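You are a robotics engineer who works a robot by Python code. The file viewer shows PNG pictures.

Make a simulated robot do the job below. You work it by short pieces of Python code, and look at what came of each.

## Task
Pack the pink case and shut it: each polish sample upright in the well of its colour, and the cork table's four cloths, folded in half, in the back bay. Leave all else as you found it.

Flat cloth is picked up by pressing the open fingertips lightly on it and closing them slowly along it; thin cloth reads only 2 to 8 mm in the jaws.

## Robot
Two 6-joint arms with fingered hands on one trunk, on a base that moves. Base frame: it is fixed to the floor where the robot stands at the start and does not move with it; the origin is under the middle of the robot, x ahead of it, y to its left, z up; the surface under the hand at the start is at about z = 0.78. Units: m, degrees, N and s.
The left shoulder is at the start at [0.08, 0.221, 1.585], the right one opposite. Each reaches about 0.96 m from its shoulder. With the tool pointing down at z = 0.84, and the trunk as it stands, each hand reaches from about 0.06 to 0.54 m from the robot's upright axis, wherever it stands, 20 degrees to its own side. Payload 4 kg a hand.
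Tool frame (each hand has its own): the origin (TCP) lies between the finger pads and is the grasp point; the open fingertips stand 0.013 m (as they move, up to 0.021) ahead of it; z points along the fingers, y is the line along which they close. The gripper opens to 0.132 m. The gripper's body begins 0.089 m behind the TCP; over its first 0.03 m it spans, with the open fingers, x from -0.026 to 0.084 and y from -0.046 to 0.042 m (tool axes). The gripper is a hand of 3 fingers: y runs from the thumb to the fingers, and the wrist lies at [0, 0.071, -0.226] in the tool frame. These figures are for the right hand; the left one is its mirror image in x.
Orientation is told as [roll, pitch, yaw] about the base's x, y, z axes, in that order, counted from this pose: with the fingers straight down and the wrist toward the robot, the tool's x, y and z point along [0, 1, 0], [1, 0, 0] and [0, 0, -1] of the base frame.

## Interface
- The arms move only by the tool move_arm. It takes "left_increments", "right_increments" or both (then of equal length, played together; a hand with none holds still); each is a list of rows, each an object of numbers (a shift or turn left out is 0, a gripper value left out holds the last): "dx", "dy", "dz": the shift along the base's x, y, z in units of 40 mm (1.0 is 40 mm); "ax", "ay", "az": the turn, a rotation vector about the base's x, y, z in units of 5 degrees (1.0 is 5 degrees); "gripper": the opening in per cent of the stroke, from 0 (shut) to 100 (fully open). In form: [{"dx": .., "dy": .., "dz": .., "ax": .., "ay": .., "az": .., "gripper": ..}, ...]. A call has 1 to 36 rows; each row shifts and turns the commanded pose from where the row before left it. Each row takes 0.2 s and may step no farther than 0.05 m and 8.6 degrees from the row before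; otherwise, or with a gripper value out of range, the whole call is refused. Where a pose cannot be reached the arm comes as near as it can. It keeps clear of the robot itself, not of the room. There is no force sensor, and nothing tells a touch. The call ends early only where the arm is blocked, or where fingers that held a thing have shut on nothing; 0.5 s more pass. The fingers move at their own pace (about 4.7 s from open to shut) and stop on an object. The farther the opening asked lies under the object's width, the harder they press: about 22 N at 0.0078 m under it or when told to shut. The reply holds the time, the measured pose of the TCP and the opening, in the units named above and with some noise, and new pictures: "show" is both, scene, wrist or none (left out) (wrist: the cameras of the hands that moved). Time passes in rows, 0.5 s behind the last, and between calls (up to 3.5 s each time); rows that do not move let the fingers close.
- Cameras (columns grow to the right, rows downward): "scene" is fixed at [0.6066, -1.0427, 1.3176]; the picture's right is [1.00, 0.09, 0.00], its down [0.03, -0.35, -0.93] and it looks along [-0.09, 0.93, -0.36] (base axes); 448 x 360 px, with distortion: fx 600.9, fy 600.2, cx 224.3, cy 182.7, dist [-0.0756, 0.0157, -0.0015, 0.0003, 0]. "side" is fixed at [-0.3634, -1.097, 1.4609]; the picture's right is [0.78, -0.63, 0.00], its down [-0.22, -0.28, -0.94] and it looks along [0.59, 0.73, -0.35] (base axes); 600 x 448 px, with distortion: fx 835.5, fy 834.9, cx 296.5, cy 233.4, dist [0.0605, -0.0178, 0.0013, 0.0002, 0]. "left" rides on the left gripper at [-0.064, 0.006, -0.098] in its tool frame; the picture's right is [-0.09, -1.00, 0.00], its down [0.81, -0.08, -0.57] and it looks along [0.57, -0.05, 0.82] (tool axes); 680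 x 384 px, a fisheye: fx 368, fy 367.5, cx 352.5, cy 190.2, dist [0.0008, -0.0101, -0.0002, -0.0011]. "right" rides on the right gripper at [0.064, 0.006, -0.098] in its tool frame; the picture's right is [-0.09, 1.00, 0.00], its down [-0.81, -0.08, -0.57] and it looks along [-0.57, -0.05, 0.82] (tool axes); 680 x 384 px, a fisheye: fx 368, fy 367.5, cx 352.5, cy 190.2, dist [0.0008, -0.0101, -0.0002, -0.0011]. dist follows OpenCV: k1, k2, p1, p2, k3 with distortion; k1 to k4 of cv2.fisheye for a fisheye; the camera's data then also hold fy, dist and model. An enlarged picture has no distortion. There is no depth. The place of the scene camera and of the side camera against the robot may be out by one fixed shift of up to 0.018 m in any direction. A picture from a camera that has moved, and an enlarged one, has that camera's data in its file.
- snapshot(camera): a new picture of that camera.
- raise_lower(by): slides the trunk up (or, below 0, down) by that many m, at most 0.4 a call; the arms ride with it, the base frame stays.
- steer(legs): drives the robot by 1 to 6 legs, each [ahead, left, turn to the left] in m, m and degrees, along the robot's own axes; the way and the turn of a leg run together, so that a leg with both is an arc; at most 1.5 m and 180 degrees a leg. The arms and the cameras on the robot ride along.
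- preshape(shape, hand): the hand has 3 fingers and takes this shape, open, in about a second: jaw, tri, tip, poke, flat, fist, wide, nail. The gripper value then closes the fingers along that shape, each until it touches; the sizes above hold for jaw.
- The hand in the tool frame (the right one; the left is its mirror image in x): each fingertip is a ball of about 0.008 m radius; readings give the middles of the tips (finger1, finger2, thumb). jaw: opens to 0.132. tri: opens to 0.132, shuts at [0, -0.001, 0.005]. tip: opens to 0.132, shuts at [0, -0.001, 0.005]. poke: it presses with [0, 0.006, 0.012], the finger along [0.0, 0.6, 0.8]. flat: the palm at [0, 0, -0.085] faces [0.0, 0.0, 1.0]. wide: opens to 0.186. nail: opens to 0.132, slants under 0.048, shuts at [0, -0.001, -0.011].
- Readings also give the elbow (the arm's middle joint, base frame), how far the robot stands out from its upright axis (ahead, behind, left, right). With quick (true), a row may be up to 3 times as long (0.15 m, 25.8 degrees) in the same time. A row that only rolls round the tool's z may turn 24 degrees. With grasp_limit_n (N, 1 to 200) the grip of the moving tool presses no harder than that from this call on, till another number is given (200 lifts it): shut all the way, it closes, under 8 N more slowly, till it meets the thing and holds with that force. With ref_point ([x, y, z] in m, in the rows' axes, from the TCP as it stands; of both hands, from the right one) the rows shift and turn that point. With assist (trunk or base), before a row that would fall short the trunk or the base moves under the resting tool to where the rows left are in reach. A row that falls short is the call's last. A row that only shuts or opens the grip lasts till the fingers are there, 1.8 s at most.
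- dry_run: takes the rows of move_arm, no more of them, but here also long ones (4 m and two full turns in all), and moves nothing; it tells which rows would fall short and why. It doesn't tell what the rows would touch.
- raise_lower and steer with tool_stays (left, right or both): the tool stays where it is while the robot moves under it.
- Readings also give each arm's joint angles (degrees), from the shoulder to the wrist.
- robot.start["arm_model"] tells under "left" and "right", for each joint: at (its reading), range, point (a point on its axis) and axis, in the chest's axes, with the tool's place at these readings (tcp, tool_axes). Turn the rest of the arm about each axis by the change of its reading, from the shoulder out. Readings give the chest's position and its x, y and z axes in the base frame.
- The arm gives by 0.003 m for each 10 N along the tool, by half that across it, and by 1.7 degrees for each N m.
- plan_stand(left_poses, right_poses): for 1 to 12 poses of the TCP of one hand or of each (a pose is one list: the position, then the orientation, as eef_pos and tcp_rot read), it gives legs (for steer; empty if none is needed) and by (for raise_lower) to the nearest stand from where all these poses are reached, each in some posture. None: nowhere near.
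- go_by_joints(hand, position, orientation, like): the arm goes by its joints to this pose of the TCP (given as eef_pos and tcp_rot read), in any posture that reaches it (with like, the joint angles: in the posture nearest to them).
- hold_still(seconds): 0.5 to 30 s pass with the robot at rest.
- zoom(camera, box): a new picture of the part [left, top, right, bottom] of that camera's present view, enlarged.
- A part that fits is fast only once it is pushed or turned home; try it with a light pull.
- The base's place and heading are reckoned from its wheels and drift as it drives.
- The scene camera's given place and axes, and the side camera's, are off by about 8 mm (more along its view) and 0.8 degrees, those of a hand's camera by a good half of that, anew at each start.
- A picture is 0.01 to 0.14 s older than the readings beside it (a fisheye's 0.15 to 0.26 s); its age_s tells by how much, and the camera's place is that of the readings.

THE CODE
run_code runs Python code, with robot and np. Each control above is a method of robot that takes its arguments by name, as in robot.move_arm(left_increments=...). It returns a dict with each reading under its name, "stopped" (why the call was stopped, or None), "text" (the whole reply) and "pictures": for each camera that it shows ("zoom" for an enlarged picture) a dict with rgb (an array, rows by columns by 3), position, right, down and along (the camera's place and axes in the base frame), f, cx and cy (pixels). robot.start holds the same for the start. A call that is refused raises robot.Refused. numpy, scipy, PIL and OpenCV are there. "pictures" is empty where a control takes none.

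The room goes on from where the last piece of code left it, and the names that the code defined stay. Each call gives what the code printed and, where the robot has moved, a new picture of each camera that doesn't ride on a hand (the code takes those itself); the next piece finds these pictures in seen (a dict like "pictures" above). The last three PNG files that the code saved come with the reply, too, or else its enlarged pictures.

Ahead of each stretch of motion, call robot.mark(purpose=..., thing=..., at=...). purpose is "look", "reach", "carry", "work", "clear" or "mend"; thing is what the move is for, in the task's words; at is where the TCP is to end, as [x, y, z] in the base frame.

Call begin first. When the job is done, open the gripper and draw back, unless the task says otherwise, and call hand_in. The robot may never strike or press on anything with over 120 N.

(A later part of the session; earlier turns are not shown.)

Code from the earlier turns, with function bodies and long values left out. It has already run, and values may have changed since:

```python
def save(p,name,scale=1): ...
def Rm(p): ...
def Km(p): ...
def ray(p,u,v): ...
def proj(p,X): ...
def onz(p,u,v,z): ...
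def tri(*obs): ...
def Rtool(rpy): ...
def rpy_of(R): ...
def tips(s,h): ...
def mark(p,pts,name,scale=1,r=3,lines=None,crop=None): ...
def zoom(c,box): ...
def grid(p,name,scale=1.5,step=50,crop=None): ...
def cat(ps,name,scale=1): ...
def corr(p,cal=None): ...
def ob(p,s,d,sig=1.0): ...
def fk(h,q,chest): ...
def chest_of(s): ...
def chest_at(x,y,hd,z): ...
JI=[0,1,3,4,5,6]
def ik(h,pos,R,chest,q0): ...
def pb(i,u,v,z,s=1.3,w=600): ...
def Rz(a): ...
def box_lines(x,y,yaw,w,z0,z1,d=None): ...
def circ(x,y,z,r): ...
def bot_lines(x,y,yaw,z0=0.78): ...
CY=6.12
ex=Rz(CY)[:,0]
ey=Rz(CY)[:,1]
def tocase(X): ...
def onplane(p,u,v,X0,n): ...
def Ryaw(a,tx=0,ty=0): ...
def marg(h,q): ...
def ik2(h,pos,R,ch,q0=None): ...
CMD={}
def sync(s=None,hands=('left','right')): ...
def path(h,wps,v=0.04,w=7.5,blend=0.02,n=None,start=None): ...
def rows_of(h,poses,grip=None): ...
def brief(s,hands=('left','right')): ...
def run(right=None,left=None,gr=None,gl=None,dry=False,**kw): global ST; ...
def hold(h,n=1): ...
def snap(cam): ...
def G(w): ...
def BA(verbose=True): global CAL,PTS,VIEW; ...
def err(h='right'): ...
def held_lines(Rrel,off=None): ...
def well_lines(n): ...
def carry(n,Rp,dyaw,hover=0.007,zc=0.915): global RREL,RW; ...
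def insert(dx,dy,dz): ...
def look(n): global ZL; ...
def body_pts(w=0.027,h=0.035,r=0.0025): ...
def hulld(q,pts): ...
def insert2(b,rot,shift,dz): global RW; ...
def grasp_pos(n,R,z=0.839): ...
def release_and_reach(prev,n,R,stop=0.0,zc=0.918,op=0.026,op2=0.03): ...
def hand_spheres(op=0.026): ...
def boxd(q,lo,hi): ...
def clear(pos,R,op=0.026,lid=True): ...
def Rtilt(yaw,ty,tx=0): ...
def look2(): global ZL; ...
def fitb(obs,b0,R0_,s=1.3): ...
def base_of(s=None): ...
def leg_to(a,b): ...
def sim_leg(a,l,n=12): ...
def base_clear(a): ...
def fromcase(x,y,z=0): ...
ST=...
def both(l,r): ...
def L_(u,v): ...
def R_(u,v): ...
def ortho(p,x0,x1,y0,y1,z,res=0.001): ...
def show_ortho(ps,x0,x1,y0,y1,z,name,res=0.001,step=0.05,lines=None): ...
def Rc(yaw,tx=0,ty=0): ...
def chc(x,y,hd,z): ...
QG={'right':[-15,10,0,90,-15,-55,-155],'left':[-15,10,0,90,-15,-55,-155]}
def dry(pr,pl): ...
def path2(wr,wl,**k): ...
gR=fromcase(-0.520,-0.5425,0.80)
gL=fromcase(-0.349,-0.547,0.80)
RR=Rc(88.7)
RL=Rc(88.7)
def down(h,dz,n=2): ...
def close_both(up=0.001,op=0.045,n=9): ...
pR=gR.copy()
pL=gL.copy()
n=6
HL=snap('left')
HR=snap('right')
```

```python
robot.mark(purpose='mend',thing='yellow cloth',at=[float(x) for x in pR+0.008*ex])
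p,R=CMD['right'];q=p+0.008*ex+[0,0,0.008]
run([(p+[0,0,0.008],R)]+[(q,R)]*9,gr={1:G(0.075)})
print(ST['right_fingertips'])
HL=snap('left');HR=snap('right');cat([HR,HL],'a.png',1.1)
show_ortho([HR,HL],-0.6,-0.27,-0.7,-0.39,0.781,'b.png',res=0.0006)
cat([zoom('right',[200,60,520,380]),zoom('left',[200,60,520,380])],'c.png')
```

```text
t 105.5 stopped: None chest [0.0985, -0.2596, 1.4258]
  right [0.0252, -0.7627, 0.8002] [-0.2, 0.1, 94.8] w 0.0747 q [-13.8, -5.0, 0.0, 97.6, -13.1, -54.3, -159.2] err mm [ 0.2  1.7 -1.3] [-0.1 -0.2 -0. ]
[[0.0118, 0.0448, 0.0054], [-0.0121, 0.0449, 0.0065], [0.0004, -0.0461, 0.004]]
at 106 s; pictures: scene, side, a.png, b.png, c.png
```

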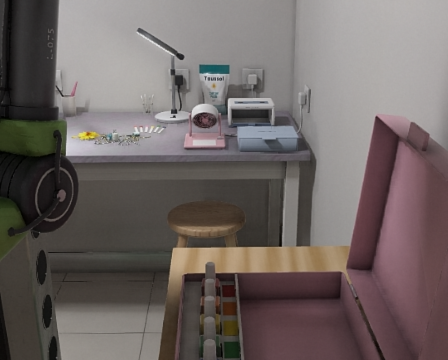

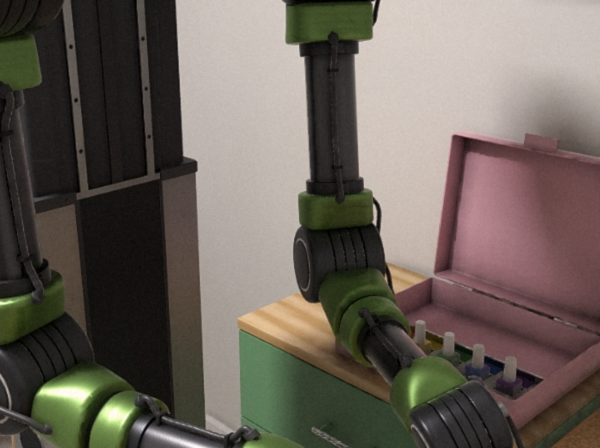

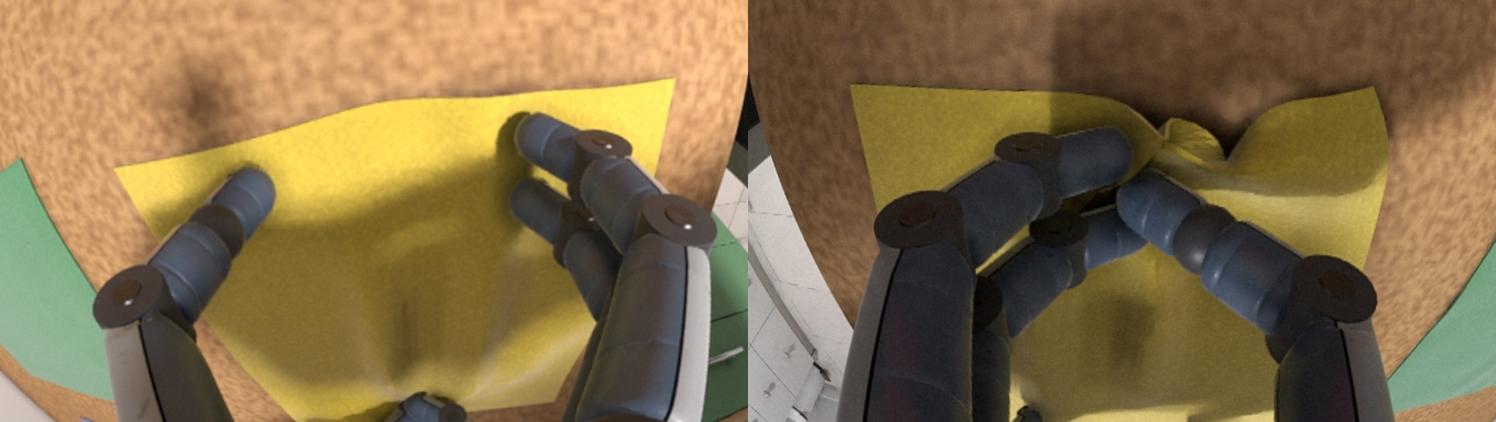

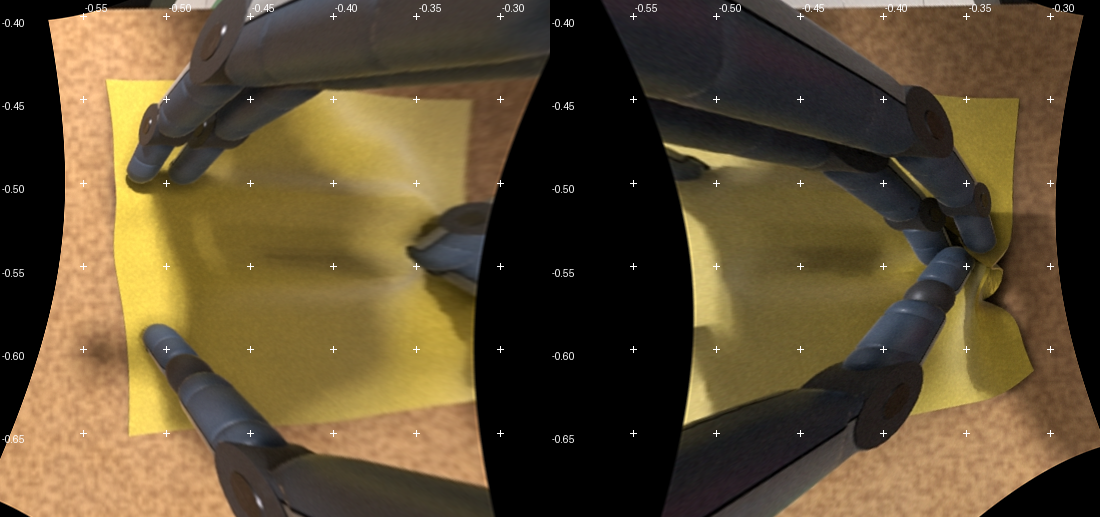

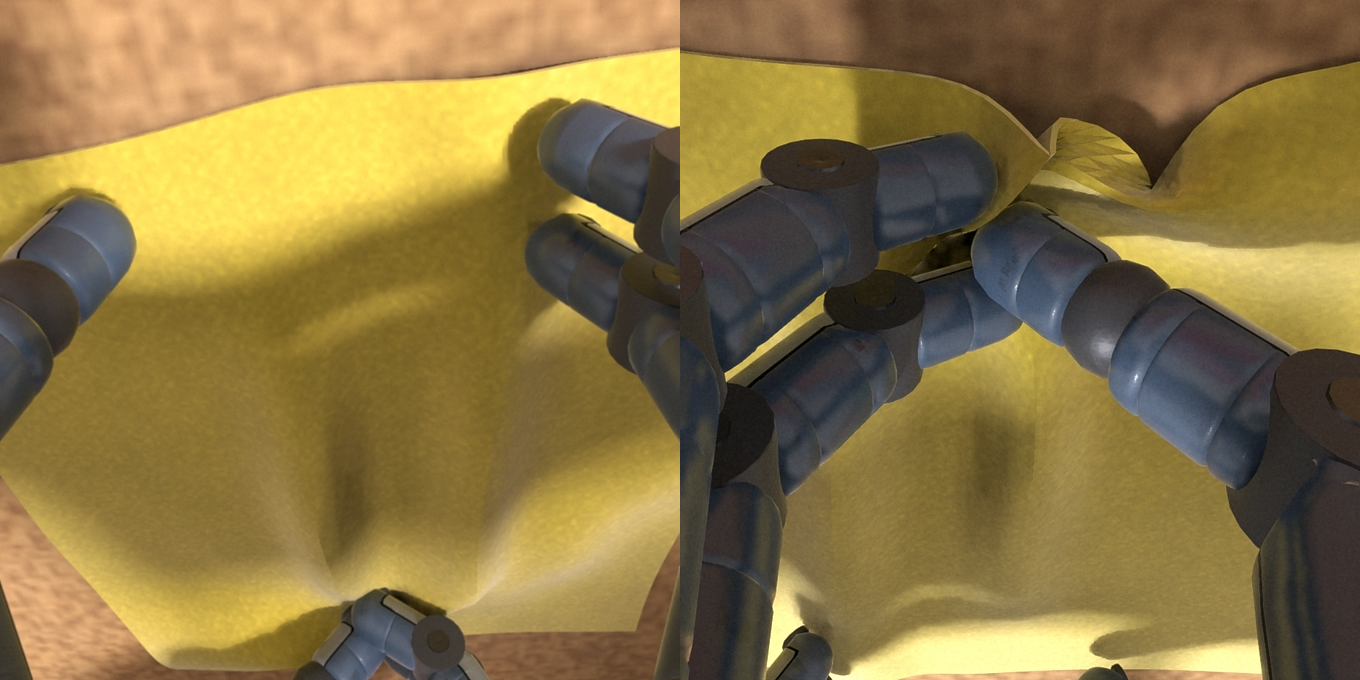

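```python
pR=fromcase(-0.506,-0.5435,0.7922)
robot.mark(purpose='work',thing='yellow cloth',at=[float(x) for x in pR])
run([(pR+[0,0,0.004],RR),(pR,RR)])
print(ST['right_fingertips'])
n=7
run([(pR,RR)]*n,gr={0:G(0.04)})
print(ST['right_fingertips'])
HR=snap('right');save(HR,'a.png',1.5)
```

```text
t 106.3 stopped: None chest [0.0979, -0.2586, 1.4261]
  right [0.0301, -0.7637, 0.7948] [-0.1, -0.1, 95.0] w 0.0747 q [-14.5, -4.3, 0.0, 95.9, -13.6, -53.7, -158.4] err mm [-0.9  1.   2.6] [ 0.1 -0.1  0.2]
[[0.0116, 0.0465, 0.0052], [-0.012, 0.0459, 0.005], [0.0004, -0.0461, 0.004]]
t 108.7 stopped: None chest [0.0985, -0.2587, 1.4258]
  right [0.0316, -0.7638, 0.7937] [-0.1, 0.1, 94.8] w 0.0241 q [-14.7, -4.4, 0.0, 95.7, -14.0, -53.4, -157.8] err mm [0.6 0.9 1.5] [-0.1 -0.1 -0. ]
[[0.012, 0.0185, 0.0038], [-0.0121, 0.0167, 0.0039], [0.0004, -0.0158, 0.0019]]
at 109 s; pictures: scene, side, a.png
```

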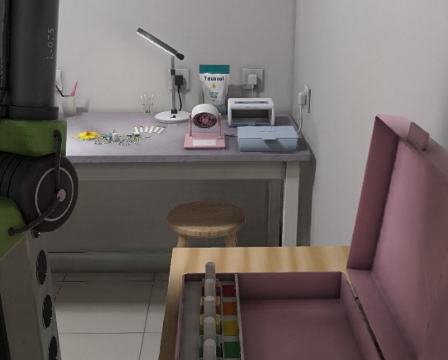

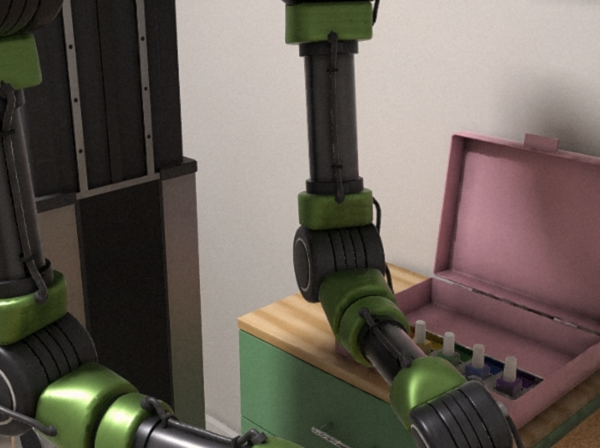

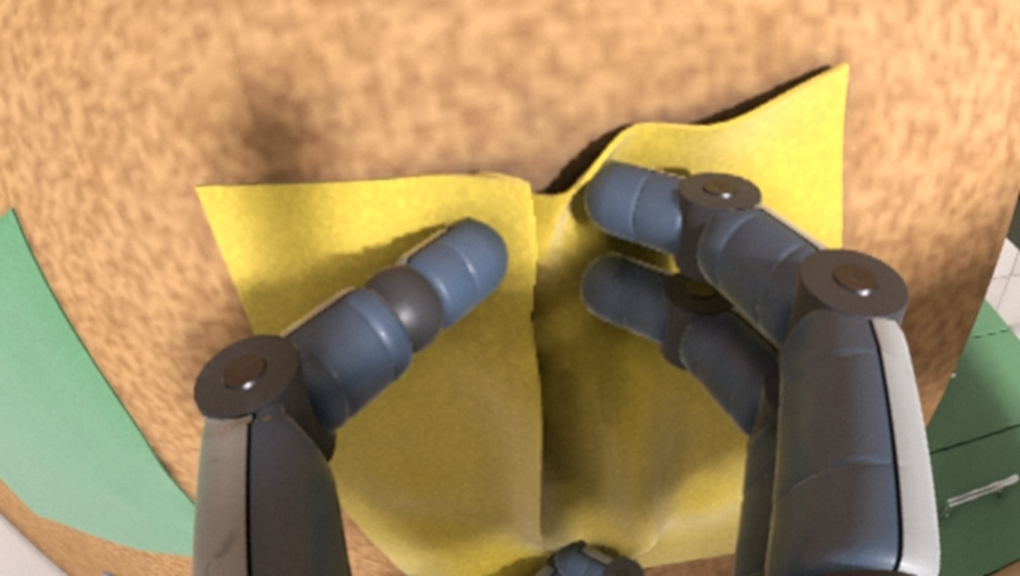

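```python
run([(pR+[0,0,0.001],RR)]*6,gr={0:0})
print(ST['right_fingertips'])
HL=snap('left');HR=snap('right');cat([HR,HL],'a.png',1.1)
show_ortho([HR,HL],-0.6,-0.27,-0.7,-0.39,0.781,'b.png',res=0.0006)
```

```text
t 110.5 stopped: None chest [0.0987, -0.2593, 1.4258]
  right [0.032, -0.7645, 0.7943] [-0.2, 0.3, 94.8] w 0.01 q [-14.7, -4.4, 0.0, 95.9, -14.0, -53.3, -157.8] err mm [1.  0.2 1.1] [-0.3 -0.2 -0. ]
[[0.0128, 0.0089, 0.0037], [-0.0117, 0.0099, 0.004], [0.0004, -0.0058, -0.0004]]
at 110 s; pictures: scene, side, a.png, b.png
```

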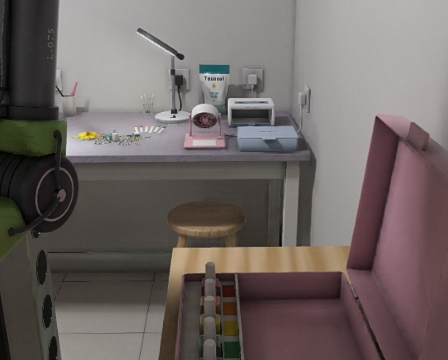

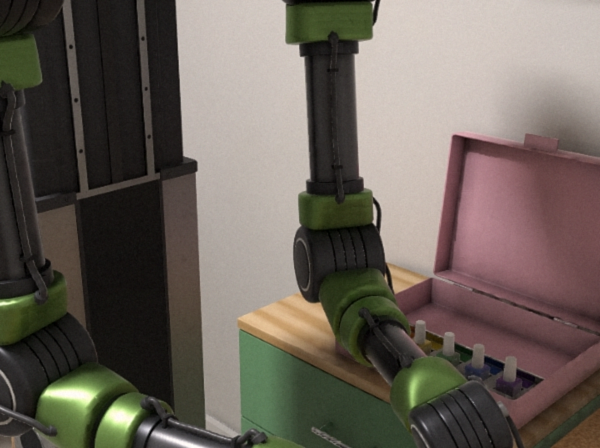

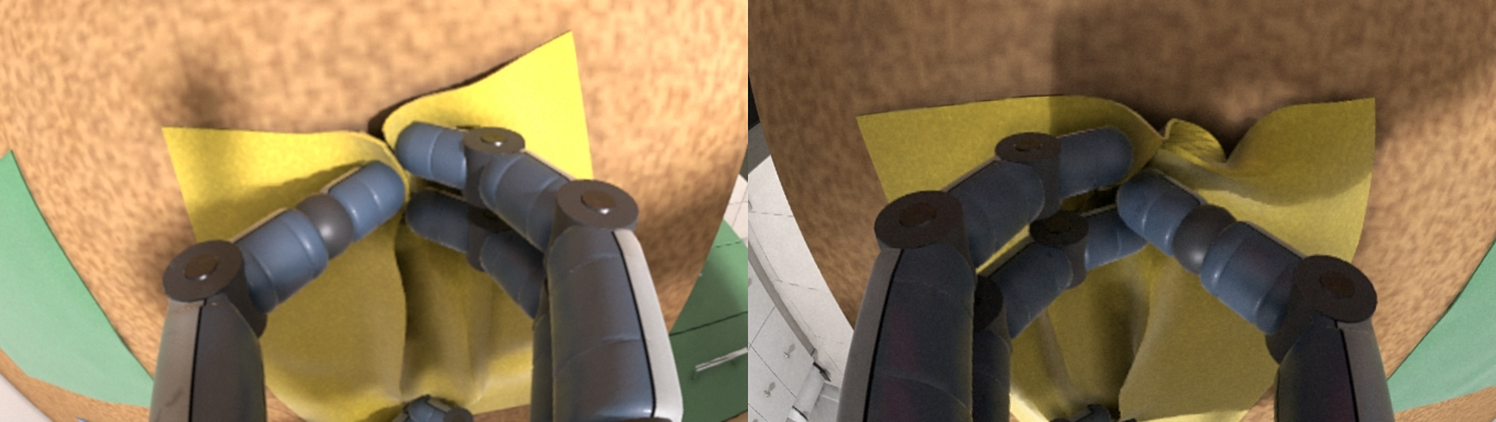

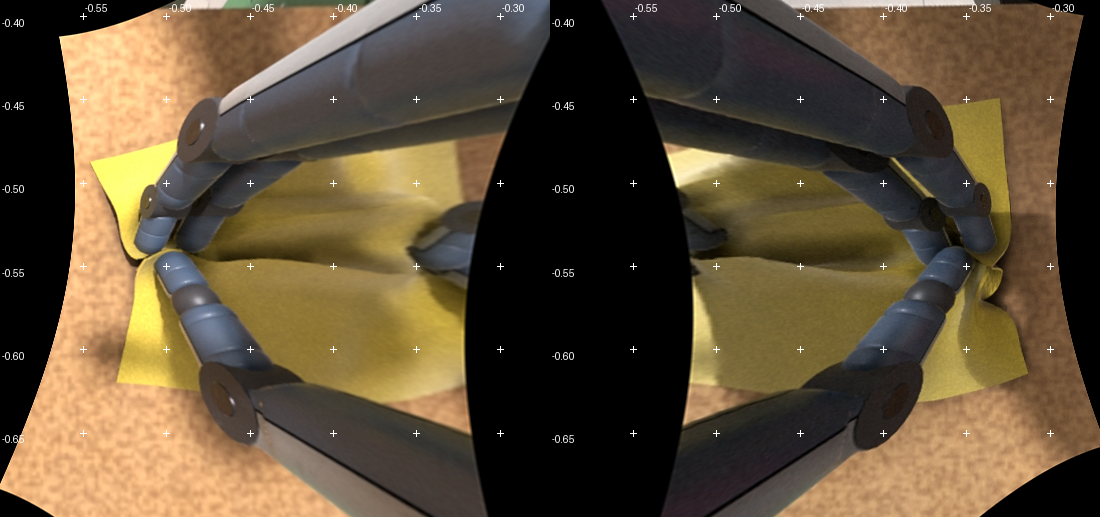

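```python
tR=fromcase(-0.485,-0.50,0.99);tL=fromcase(-0.325,-0.50,0.99)
pr,pl=path2([(CMD['right'][0]+[0,0,0.09],RR),(tR,Rc(88))],[(CMD['left'][0]+[0,0,0.09],RL),(tL,Rc(90))],v=0.025)
if dry(pr,pl):
    robot.mark(purpose='carry',thing='yellow cloth',at=[float(x) for x in fromcase(0.225,-0.22,0.82)])
    run(pr,pl)
    HL=snap('left');HR=snap('right');cat([HR,HL],'a.png',1.1)
    cat([zoom('right',[180,30,520,370]),zoom('left',[180,30,520,370])],'c.png')
```

```text
t 113.8 stopped: None chest [0.0987, -0.2601, 1.4258]
  right [0.0474, -0.7186, 0.988] [-0.2, 0.2, 94.3] w 0.0081 q [-20.6, -3.6, 0.0, 128.5, -15.1, -87.2, -160.3] err mm [ 0.1  0.7 -2. ] [-0.2 -0.2  0.2]
  left [0.2068, -0.7023, 0.9903] [0.1, 0.3, 95.9] w 0.0041 q [-29.5, 1.0, 0.0, 124.0, -17.4, -88.0, -157.5] err mm [ 0.4 -0.1  0.3] [-0.3  0.1 -0.2]
at 114 s; pictures: scene, side, a.png, c.png
```

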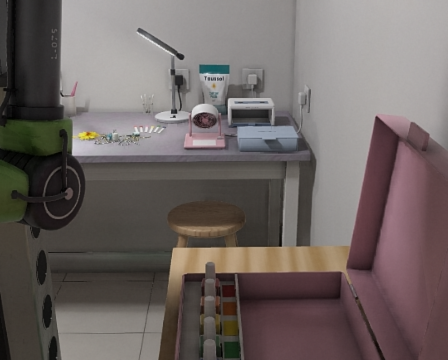

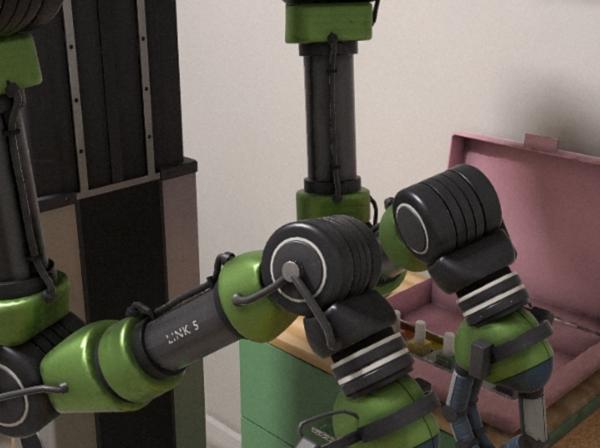

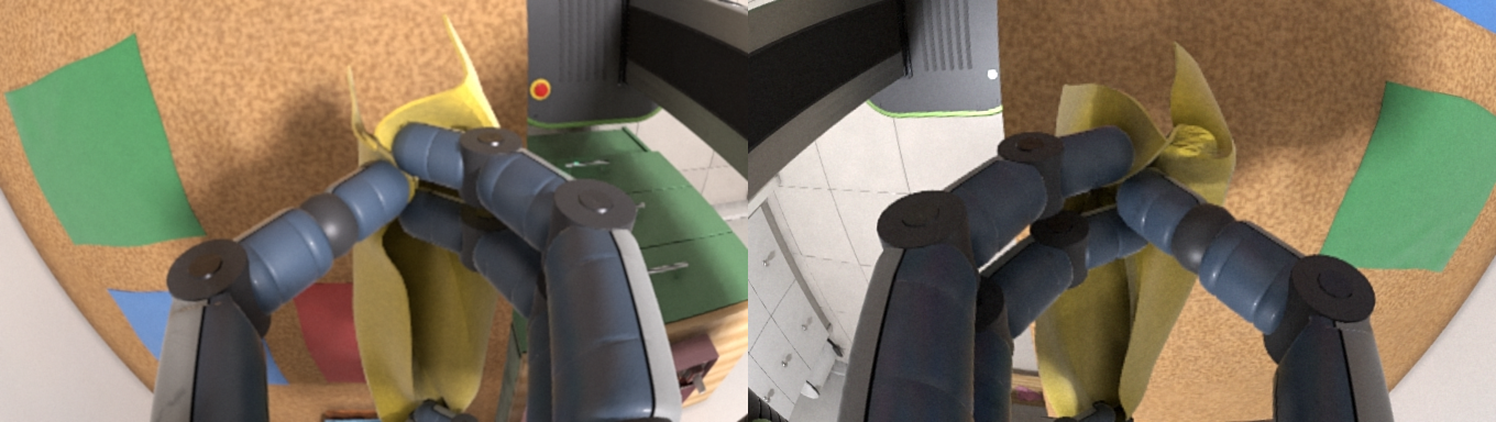

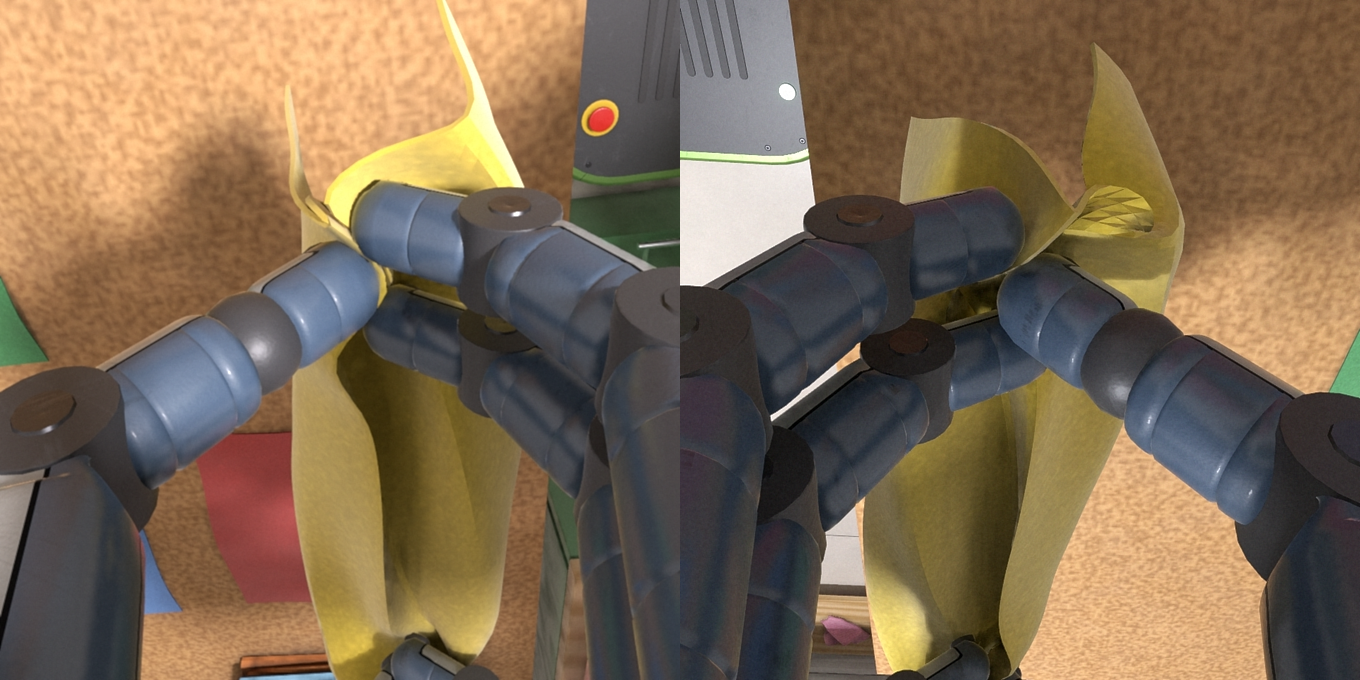

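```python
def wp2(xr,xl,yz,Rr,Rl): return [(fromcase(xr,y,z),Rr) for y,z in yz],[(fromcase(xl,y,z),Rl) for y,z in yz]
wr,wl=wp2(-0.495,-0.335,[(-0.47,0.875),(-0.52,0.845),(-0.565,0.815),(-0.59,0.808)],Rc(89),Rc(90))
pr,pl=path2(wr,wl,v=0.022)
if dry(pr,pl):
    robot.mark(purpose='mend',thing='yellow cloth',at=[float(x) for x in wr[-1][0]])
    run(pr,pl)
    HL=snap('left');HR=snap('right');cat([HR,HL],'a.png',1.1)
```

```text
t 117.4 stopped: None chest [0.0988, -0.2609, 1.4258]
  right [0.0469, -0.808, 0.8058] [-0.2, 0.0, 94.8] w 0.0078 q [-14.3, 2.5, 0.0, 90.4, -13.3, -54.9, -158.8] err mm [-0.   1.8 -2.2] [ 0.  -0.2 -0.3]
  left [0.2069, -0.7929, 0.8084] [0.0, 0.2, 95.8] w 0.0041 q [-25.1, 7.8, 0.0, 84.4, -17.9, -55.6, -151.6] err mm [ 0.9 -0.1  0.4] [-0.2 -0.  -0.3]
at 117 s; pictures: scene, side, a.png
```

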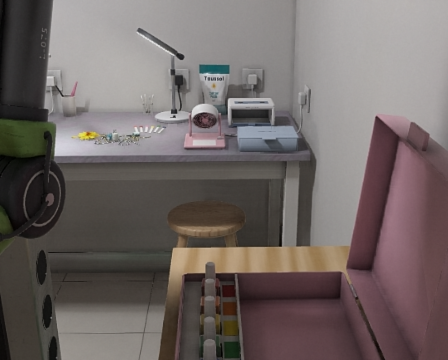

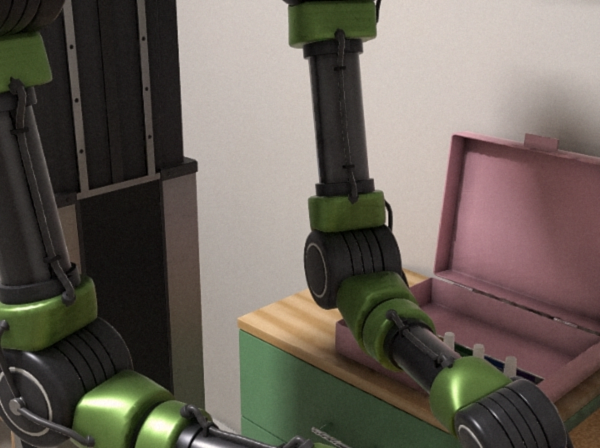

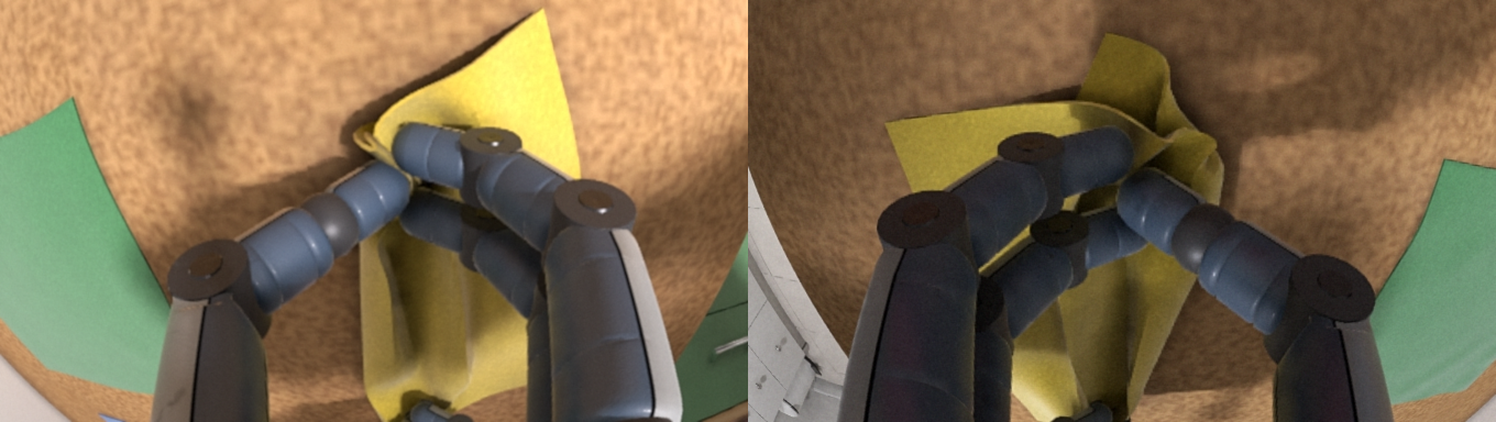

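```python
run(hold('right',4),hold('left',4),gr={0:G(0.06)},gl={0:G(0.06)})
wr,wl=wp2(-0.51,-0.335,[(-0.585,0.85),(-0.54,0.88)],Rc(89),Rc(90))
pr,pl=path2(wr,wl,v=0.025)
run(pr,pl)
HL=snap('left');HR=snap('right');cat([HR,HL],'a.png',1.1)
show_ortho([HR,HL],-0.6,-0.27,-0.7,-0.39,0.785,'b.png',res=0.0006)
```

```text
t 119.2 stopped: None chest [0.0987, -0.2607, 1.4258]
  right [0.047, -0.8081, 0.8058] [-0.2, 0.1, 94.8] w 0.0599 q [-14.3, 2.5, 0.0, 90.4, -13.4, -54.7, -158.7] err mm [ 0.1  1.7 -2.2] [-0.1 -0.2 -0.3]
  left [0.2068, -0.7927, 0.8084] [0.1, 0.3, 95.8] w 0.0596 q [-25.1, 7.8, 0.0, 84.5, -18.0, -55.5, -151.5] err mm [0.8 0.1 0.4] [-0.3  0.1 -0.3]
t 120.7 stopped: None chest [0.0985, -0.2599, 1.4258]
  right [0.026, -0.76, 0.8778] [0.2, 0.2, 95.3] w 0.0599 q [-14.3, -4.9, 0.0, 110.4, -11.9, -67.0, -162.5] err mm [-0.7  1.7 -2.2] [-0.2  0.2  0.2]
  left [0.2009, -0.7427, 0.8799] [0.1, 0.3, 95.9] w 0.0596 q [-28.1, 1.3, 0.0, 104.0, -17.9, -68.9, -152.8] err mm [ 0.2  0.3 -0.1] [-0.3  0.1 -0.2]
at 121 s; pictures: scene, side, a.png, b.png
```

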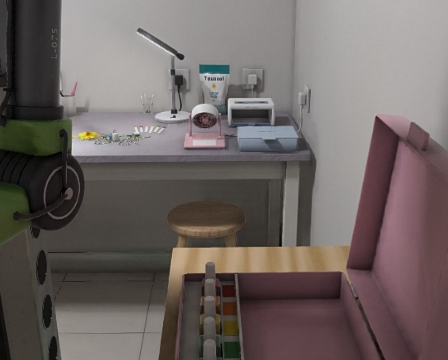

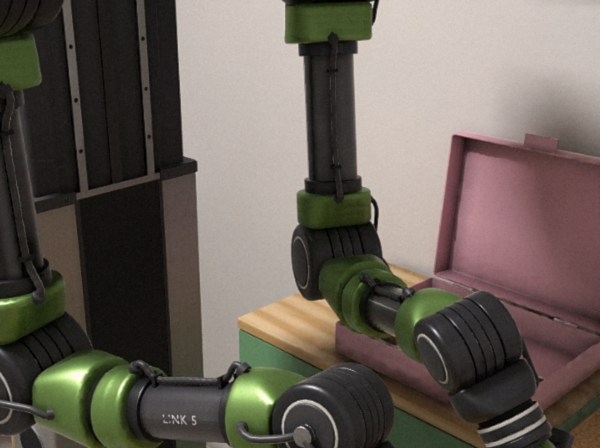

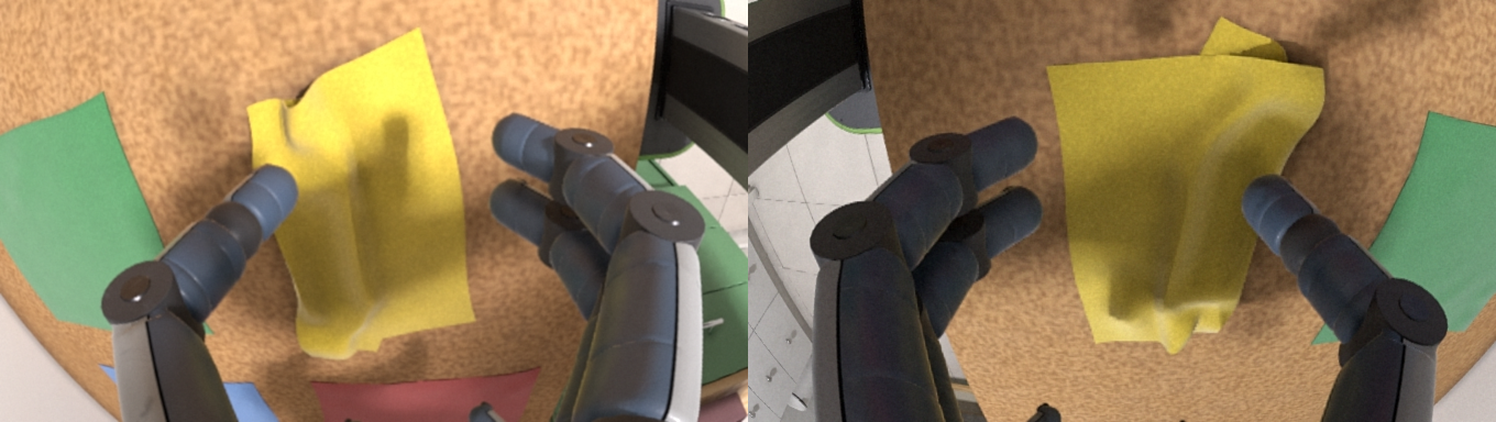

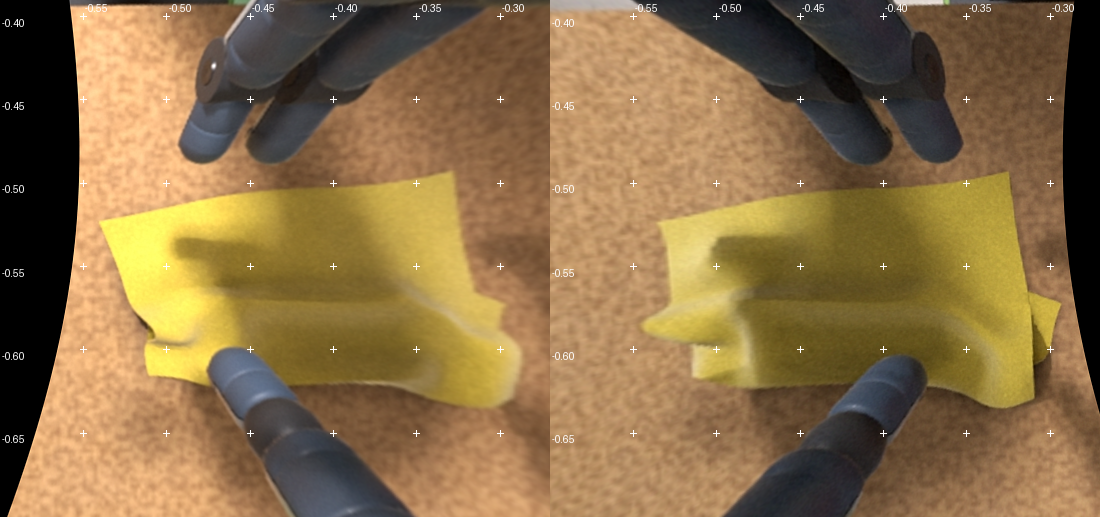

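```python
def edge_pinch(pR,RR,pL,RL,op=0.06,zp=0.7915,name='cloth',via=None):
    eR,eL=err('right'),err('left')
    tR=np.r_[pR[:2],zp]-eR;tL=np.r_[pL[:2],zp]-eL
    vr,vl=via or ([],[])
    pr,pl=path2(vr+[(tR+[0,0,0.04],RR),(tR+[0,0,0.008],RR)],vl+[(tL+[0,0,0.04],RL),(tL+[0,0,0.008],RL)],v=0.035)
    pr+=[(tR+[0,0,0.003],RR),(tR,RR)];pl+=[(tL+[0,0,0.003],RL),(tL,RL)]
    if not dry(pr,pl): return
    robot.mark(purpose='reach',thing=name,at=[float(x) for x in tR])
    run(pr,pl,gr={0:G(op)},gl={0:G(op)})
    return tR,tL
def shut_both(n=10):
    run(hold('right',n),hold('left',n),gr={0:0},gl={0:0},grasp_limit_n=20)
    print(ST['right_fingertips'],ST['left_fingertips'])
def views(z=0.783,box=(-0.6,-0.27,-0.7,-0.39)):
    global HL,HR
    HL=snap('left');HR=snap('right');cat([HR,HL],'a.png',1.1)
    show_ortho([HR,HL],*box,z,'b.png',res=0.0006)
edge_pinch(fromcase(-0.508,-0.519),Rc(93),fromcase(-0.349,-0.505),Rc(97),name='yellow cloth')
robot.mark(purpose='work',thing='yellow cloth',at=ST['right_eef_pos'])
shut_both()
views()
cat([zoom('right',[250,60,470,280]),zoom('left',[240,60,460,280])],'c.png')
```

```text
t 122.3 stopped: None chest [0.0987, -0.2579, 1.4261]
  right [0.0272, -0.7412, 0.7945] [0.2, 0.2, 99.1] w 0.0599 q [-14.8, -7.9, 0.0, 99.3, -11.1, -52.6, -163.0] err mm [0.1 1.1 0.8] [-0.2  0.2 -0. ]
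  left [0.1832, -0.71, 0.7947] [0.0, 0.3, 103.0] w 0.0599 q [-33.6, -1.7, 0.0, 93.0, -27.6, -60.9, -134.1] err mm [0.4 0.1 3.1] [-0.3 -0.1 -0.1]
t 129.1 stopped: None chest [0.0986, -0.2592, 1.4258]
  right [0.0274, -0.7411, 0.7927] [0.0, 0.2, 99.2] w 0.0118 q [-14.8, -8.1, 0.0, 99.3, -10.8, -52.3, -163.1] err mm [ 0.3  1.2 -1. ] [-0.2 -0.   0.1]
  left [0.1831, -0.71, 0.7926] [0.0, 0.3, 103.0] w 0.0085 q [-33.7, -1.8, 0.0, 92.9, -27.7, -60.7, -133.9] err mm [0.3 0.1 1. ] [-0.3 -0.1 -0.1]
[[0.0122, 0.0035, 0.0006], [-0.0122, -0.0037, 0.0033], [0.0001, -0.0155, 0.0017]] [[-0.0125, -0.0059, 0.0009], [0.0121, -0.0063, 0.001], [0.0002, -0.0186, 0.0015]]
at 129 s; pictures: scene, side, a.png, b.png, c.png
```

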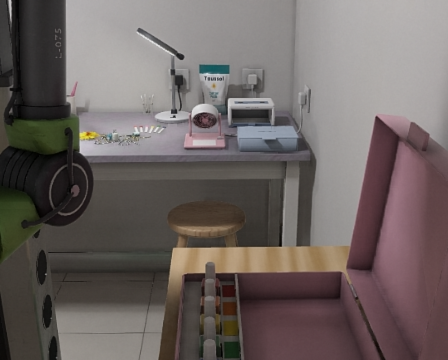

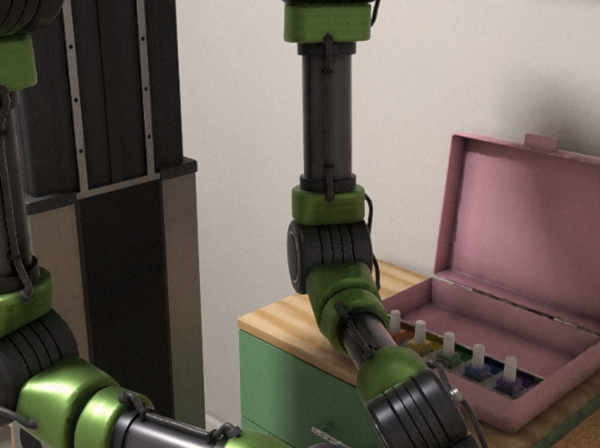

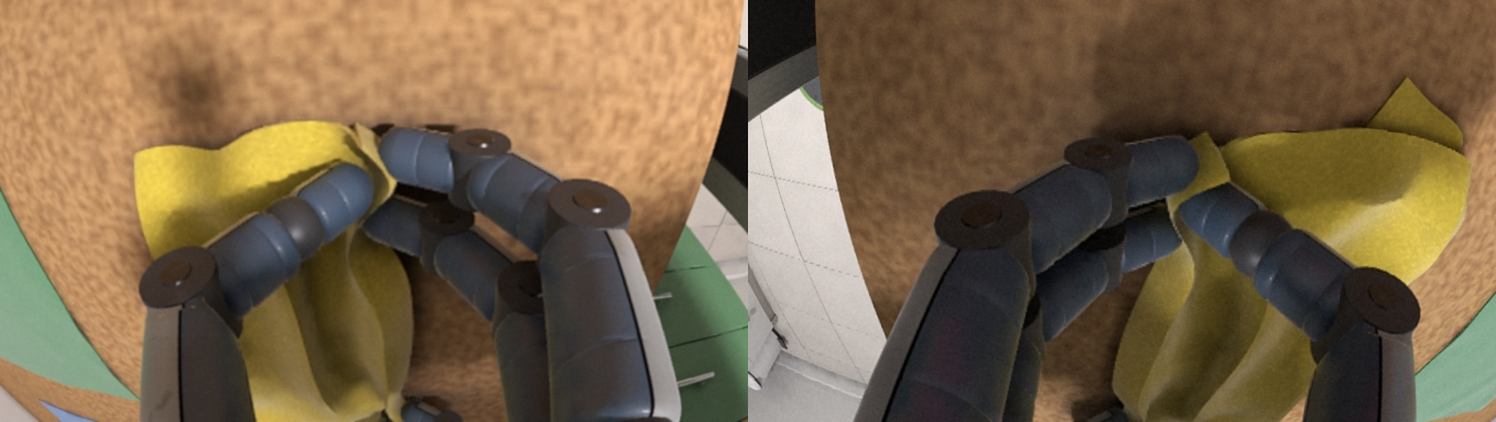

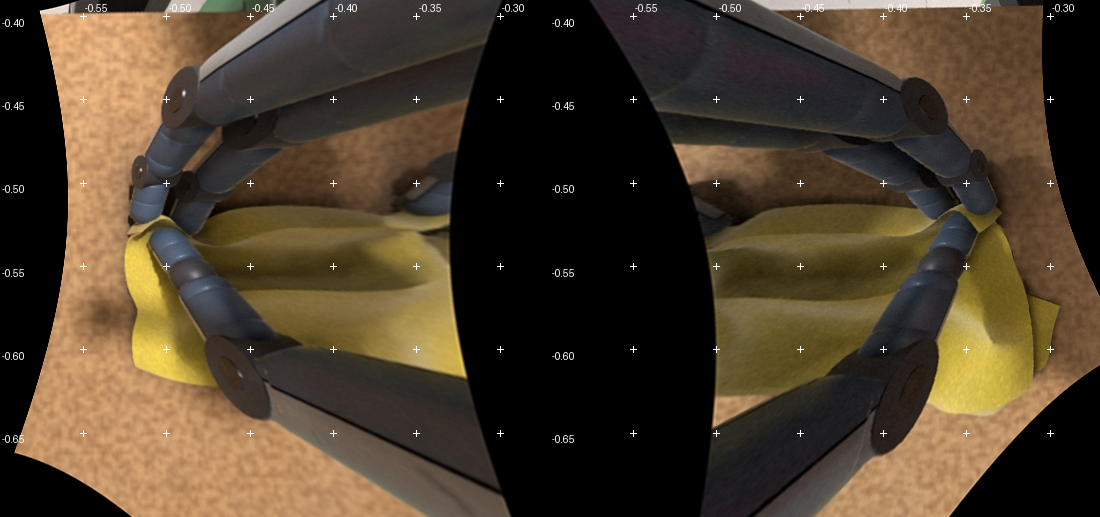

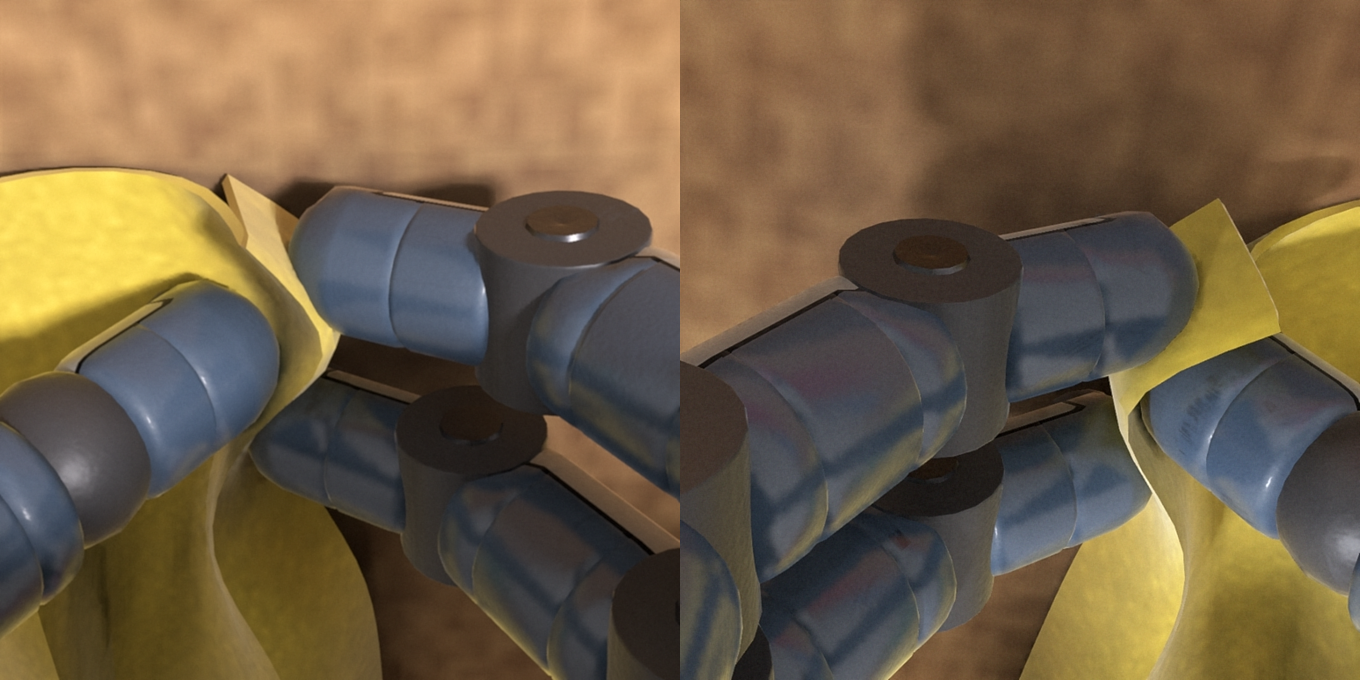

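```python
def try_bay(bx,by,hd,hz,yc=-0.15,sk=(-8,4),ty=0,d=0.16):
    ch=chc(bx,by,hd,hz);o=[]
    for h,sy,s_ in(('right',-1,sk[0]),('left',1,sk[1])):
        for x,z in[(0.115,1.09),(0.115,0.975),(0.23,0.87),(0.15,0.81)]:
            q,e=ik(h,fromcase(x,yc+sy*d/2,z),Rc(180+s_,0,ty),ch,QG[h]);o.append((h[0],x,z,q[JI].round().tolist(),e))
    return o
for a_ in [(-0.385,-0.055,-20,1.426),(-0.375,-0.07,-10,1.426),(-0.375,-0.10,0,1.426)]:
    print(a_,base_clear(np.r_[fromcase(*a_[:2])[:2],a_[2]+CY]))
    for r_ in try_bay(*a_): print('   ',r_)
```

```text
(-0.385, -0.055, -20, 1.426) (0.026, 0.046)
    ('r', 0.115, 1.09, [-29.0, 22.0, 114.0, -11.0, -98.0, -168.0], 0.0)
    ('r', 0.115, 0.975, [-29.0, 13.0, 106.0, -11.0, -80.0, -165.0], 0.0)
    ('r', 0.23, 0.87, [-27.0, 28.0, 65.0, -12.0, -55.0, -162.0], 0.0)
    ('r', 0.15, 0.81, [-28.0, 15.0, 75.0, -13.0, -52.0, -159.0], 0.0)
    ('l', 0.115, 1.09, [-16.0, 11.0, 131.0, -26.0, -108.0, -156.0], 0.0)
    ('l', 0.115, 0.975, [-16.0, -0.0, 122.0, -24.0, -89.0, -147.0], 0.0)
    ('l', 0.23, 0.87, [-7.0, 10.0, 91.0, -21.0, -67.0, -147.0], 0.0)
    ('l', 0.15, 0.81, [-12.0, -1.0, 94.0, -26.0, -62.0, -138.0], 0.0)
(-0.375, -0.07, -10, 1.426) (0.029, 0.055)
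    ('r', 0.115, 1.09, [-22.0, 16.0, 123.0, -13.0, -101.0, -167.0], 0.0)
    ('r', 0.115, 0.975, [-22.0, 6.0, 114.0, -13.0, -83.0, -163.0], 0.0)
    ('r', 0.23, 0.87, [-19.0, 20.0, 78.0, -13.0, -60.0, -160.0], 0.0)
    ('r', 0.15, 0.81, [-21.0, 7.0, 85.0, -15.0, -55.0, -157.0], 0.0)
    ('l', 0.115, 1.09, [-24.0, 14.0, 127.0, -24.0, -106.0, -156.0], 0.0)
    ('l', 0.115, 0.975, [-24.0, 3.0, 118.0, -24.0, -88.0, -148.0], 0.0)
    ('l', 0.23, 0.87, [-16.0, 14.0, 86.0, -21.0, -66.0, -147.0], 0.0)
    ('l', 0.15, 0.81, [-22.0, 3.0, 90.0, -25.0, -61.0, -139.0], 0.0)
(-0.375, -0.1, 0, 1.426) (0.04, 0.044)
    ('r', 0.115, 1.09, [-16.0, 12.0, 129.0, -16.0, -104.0, -165.0], 0.0)
    ('r', 0.115, 0.975, [-16.0, 2.0, 120.0, -15.0, -85.0, -159.0], 0.0)
    ('r', 0.23, 0.87, [-12.0, 14.0, 86.0, -14.0, -63.0, -157.0], 0.0)
    ('r', 0.15, 0.81, [-15.0, 2.0, 92.0, -17.0, -57.0, -152.0], 0.0)
    ('l', 0.115, 1.09, [-30.0, 17.0, 123.0, -22.0, -104.0, -158.0], 0.0)
    ('l', 0.115, 0.975, [-30.0, 7.0, 114.0, -21.0, -86.0, -151.0], 0.0)
    ('l', 0.23, 0.87, [-23.0, 18.0, 80.0, -19.0, -63.0, -150.0], 0.0)
    ('l', 0.15, 0.81, [-27.0, 7.0, 85.0, -23.0, -59.0, -143.0], 0.0)
at 129 s; pictures: none, as the robot has not moved
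```

```python
def ride(pos,R,b_from,b_to):
    """pose that rides from base b_from to become (pos,R) at b_to"""
    Q=Rz(b_from[2]-b_to[2]);return np.r_[b_from[:2],0]+Q@(np.array(pos)-np.r_[b_to[:2],0]),Q@R
SB=np.r_[fromcase(-0.385,-0.055)[:2],-25+CY]
def bay_pose(h,x,z,yc=-0.15,d=0.16,sk=(-9,3)):
    return (fromcase(x,yc-d/2,z),Rc(180+sk[0])) if h=='right' else (fromcase(x,yc+d/2,z),Rc(180+sk[1]))
bT=base_of()
wR=ride(*bay_pose('right',0.115,1.10,d=0.162),bT,SB);wL=ride(*bay_pose('left',0.115,1.10,d=0.162),bT,SB)
print(tocase(wR[0]),tocase(wL[0]))
pr,pl=path2([(CMD['right'][0]-0.035*ey+[0,0,0.10],Rc(93)),(CMD['right'][0]-0.04*ey+0.02*ex+[0,0,0.22],Rc(95)),wR],[(CMD['left'][0]-0.035*ey+[0,0,0.10],Rc(97)),(CMD['left'][0]-0.035*ey+0.02*ex+[0,0,0.22],Rc(100)),wL],v=0.03,blend=0.03)
print([round(float(np.linalg.norm(a[0]-b_[0])),3) for a,b_ in zip(pr,pl)])
if dry(pr,pl):
    robot.mark(purpose='carry',thing='yellow cloth',at=[float(x) for x in bay_pose('right',0.115,0.975)[0]])
    run(pr,pl)
    HL=snap('left');HR=snap('right');cat([HR,HL],'a.png',1.1)
    cat([zoom('right',[180,0,520,340]),zoom('left',[180,0,520,340])],'c.png')
```

```text
[-0.3181 -0.5739  1.1   ] [-0.1733 -0.5013  1.1   ]
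[0.159, 0.159, 0.159, 0.159, 0.159, 0.159, 0.159, 0.158, 0.156, 0.156, 0.157, 0.158, 0.159, 0.161, 0.162]
t 133.2 stopped: None chest [0.1, -0.2609, 1.4258]
  right [0.2217, -0.7732, 1.0974] [-0.3, 0.0, 113.8] w 0.0107 q [-33.7, 24.7, 0.0, 112.1, -11.1, -97.8, -167.7] err mm [ 0.6  1.7 -2.6] [ 0.1 -0.3  0. ]
  left [0.3587, -0.6869, 1.0997] [0.0, 0.2, 125.6] w 0.0085 q [-10.0, 9.4, 0.0, 137.1, -25.0, -110.7, -158.7] err mm [ 1.4  0.4 -0.3] [-0.2 -0.1 -0.2]
at 134 s; pictures: scene, side, a.png, c.png
```

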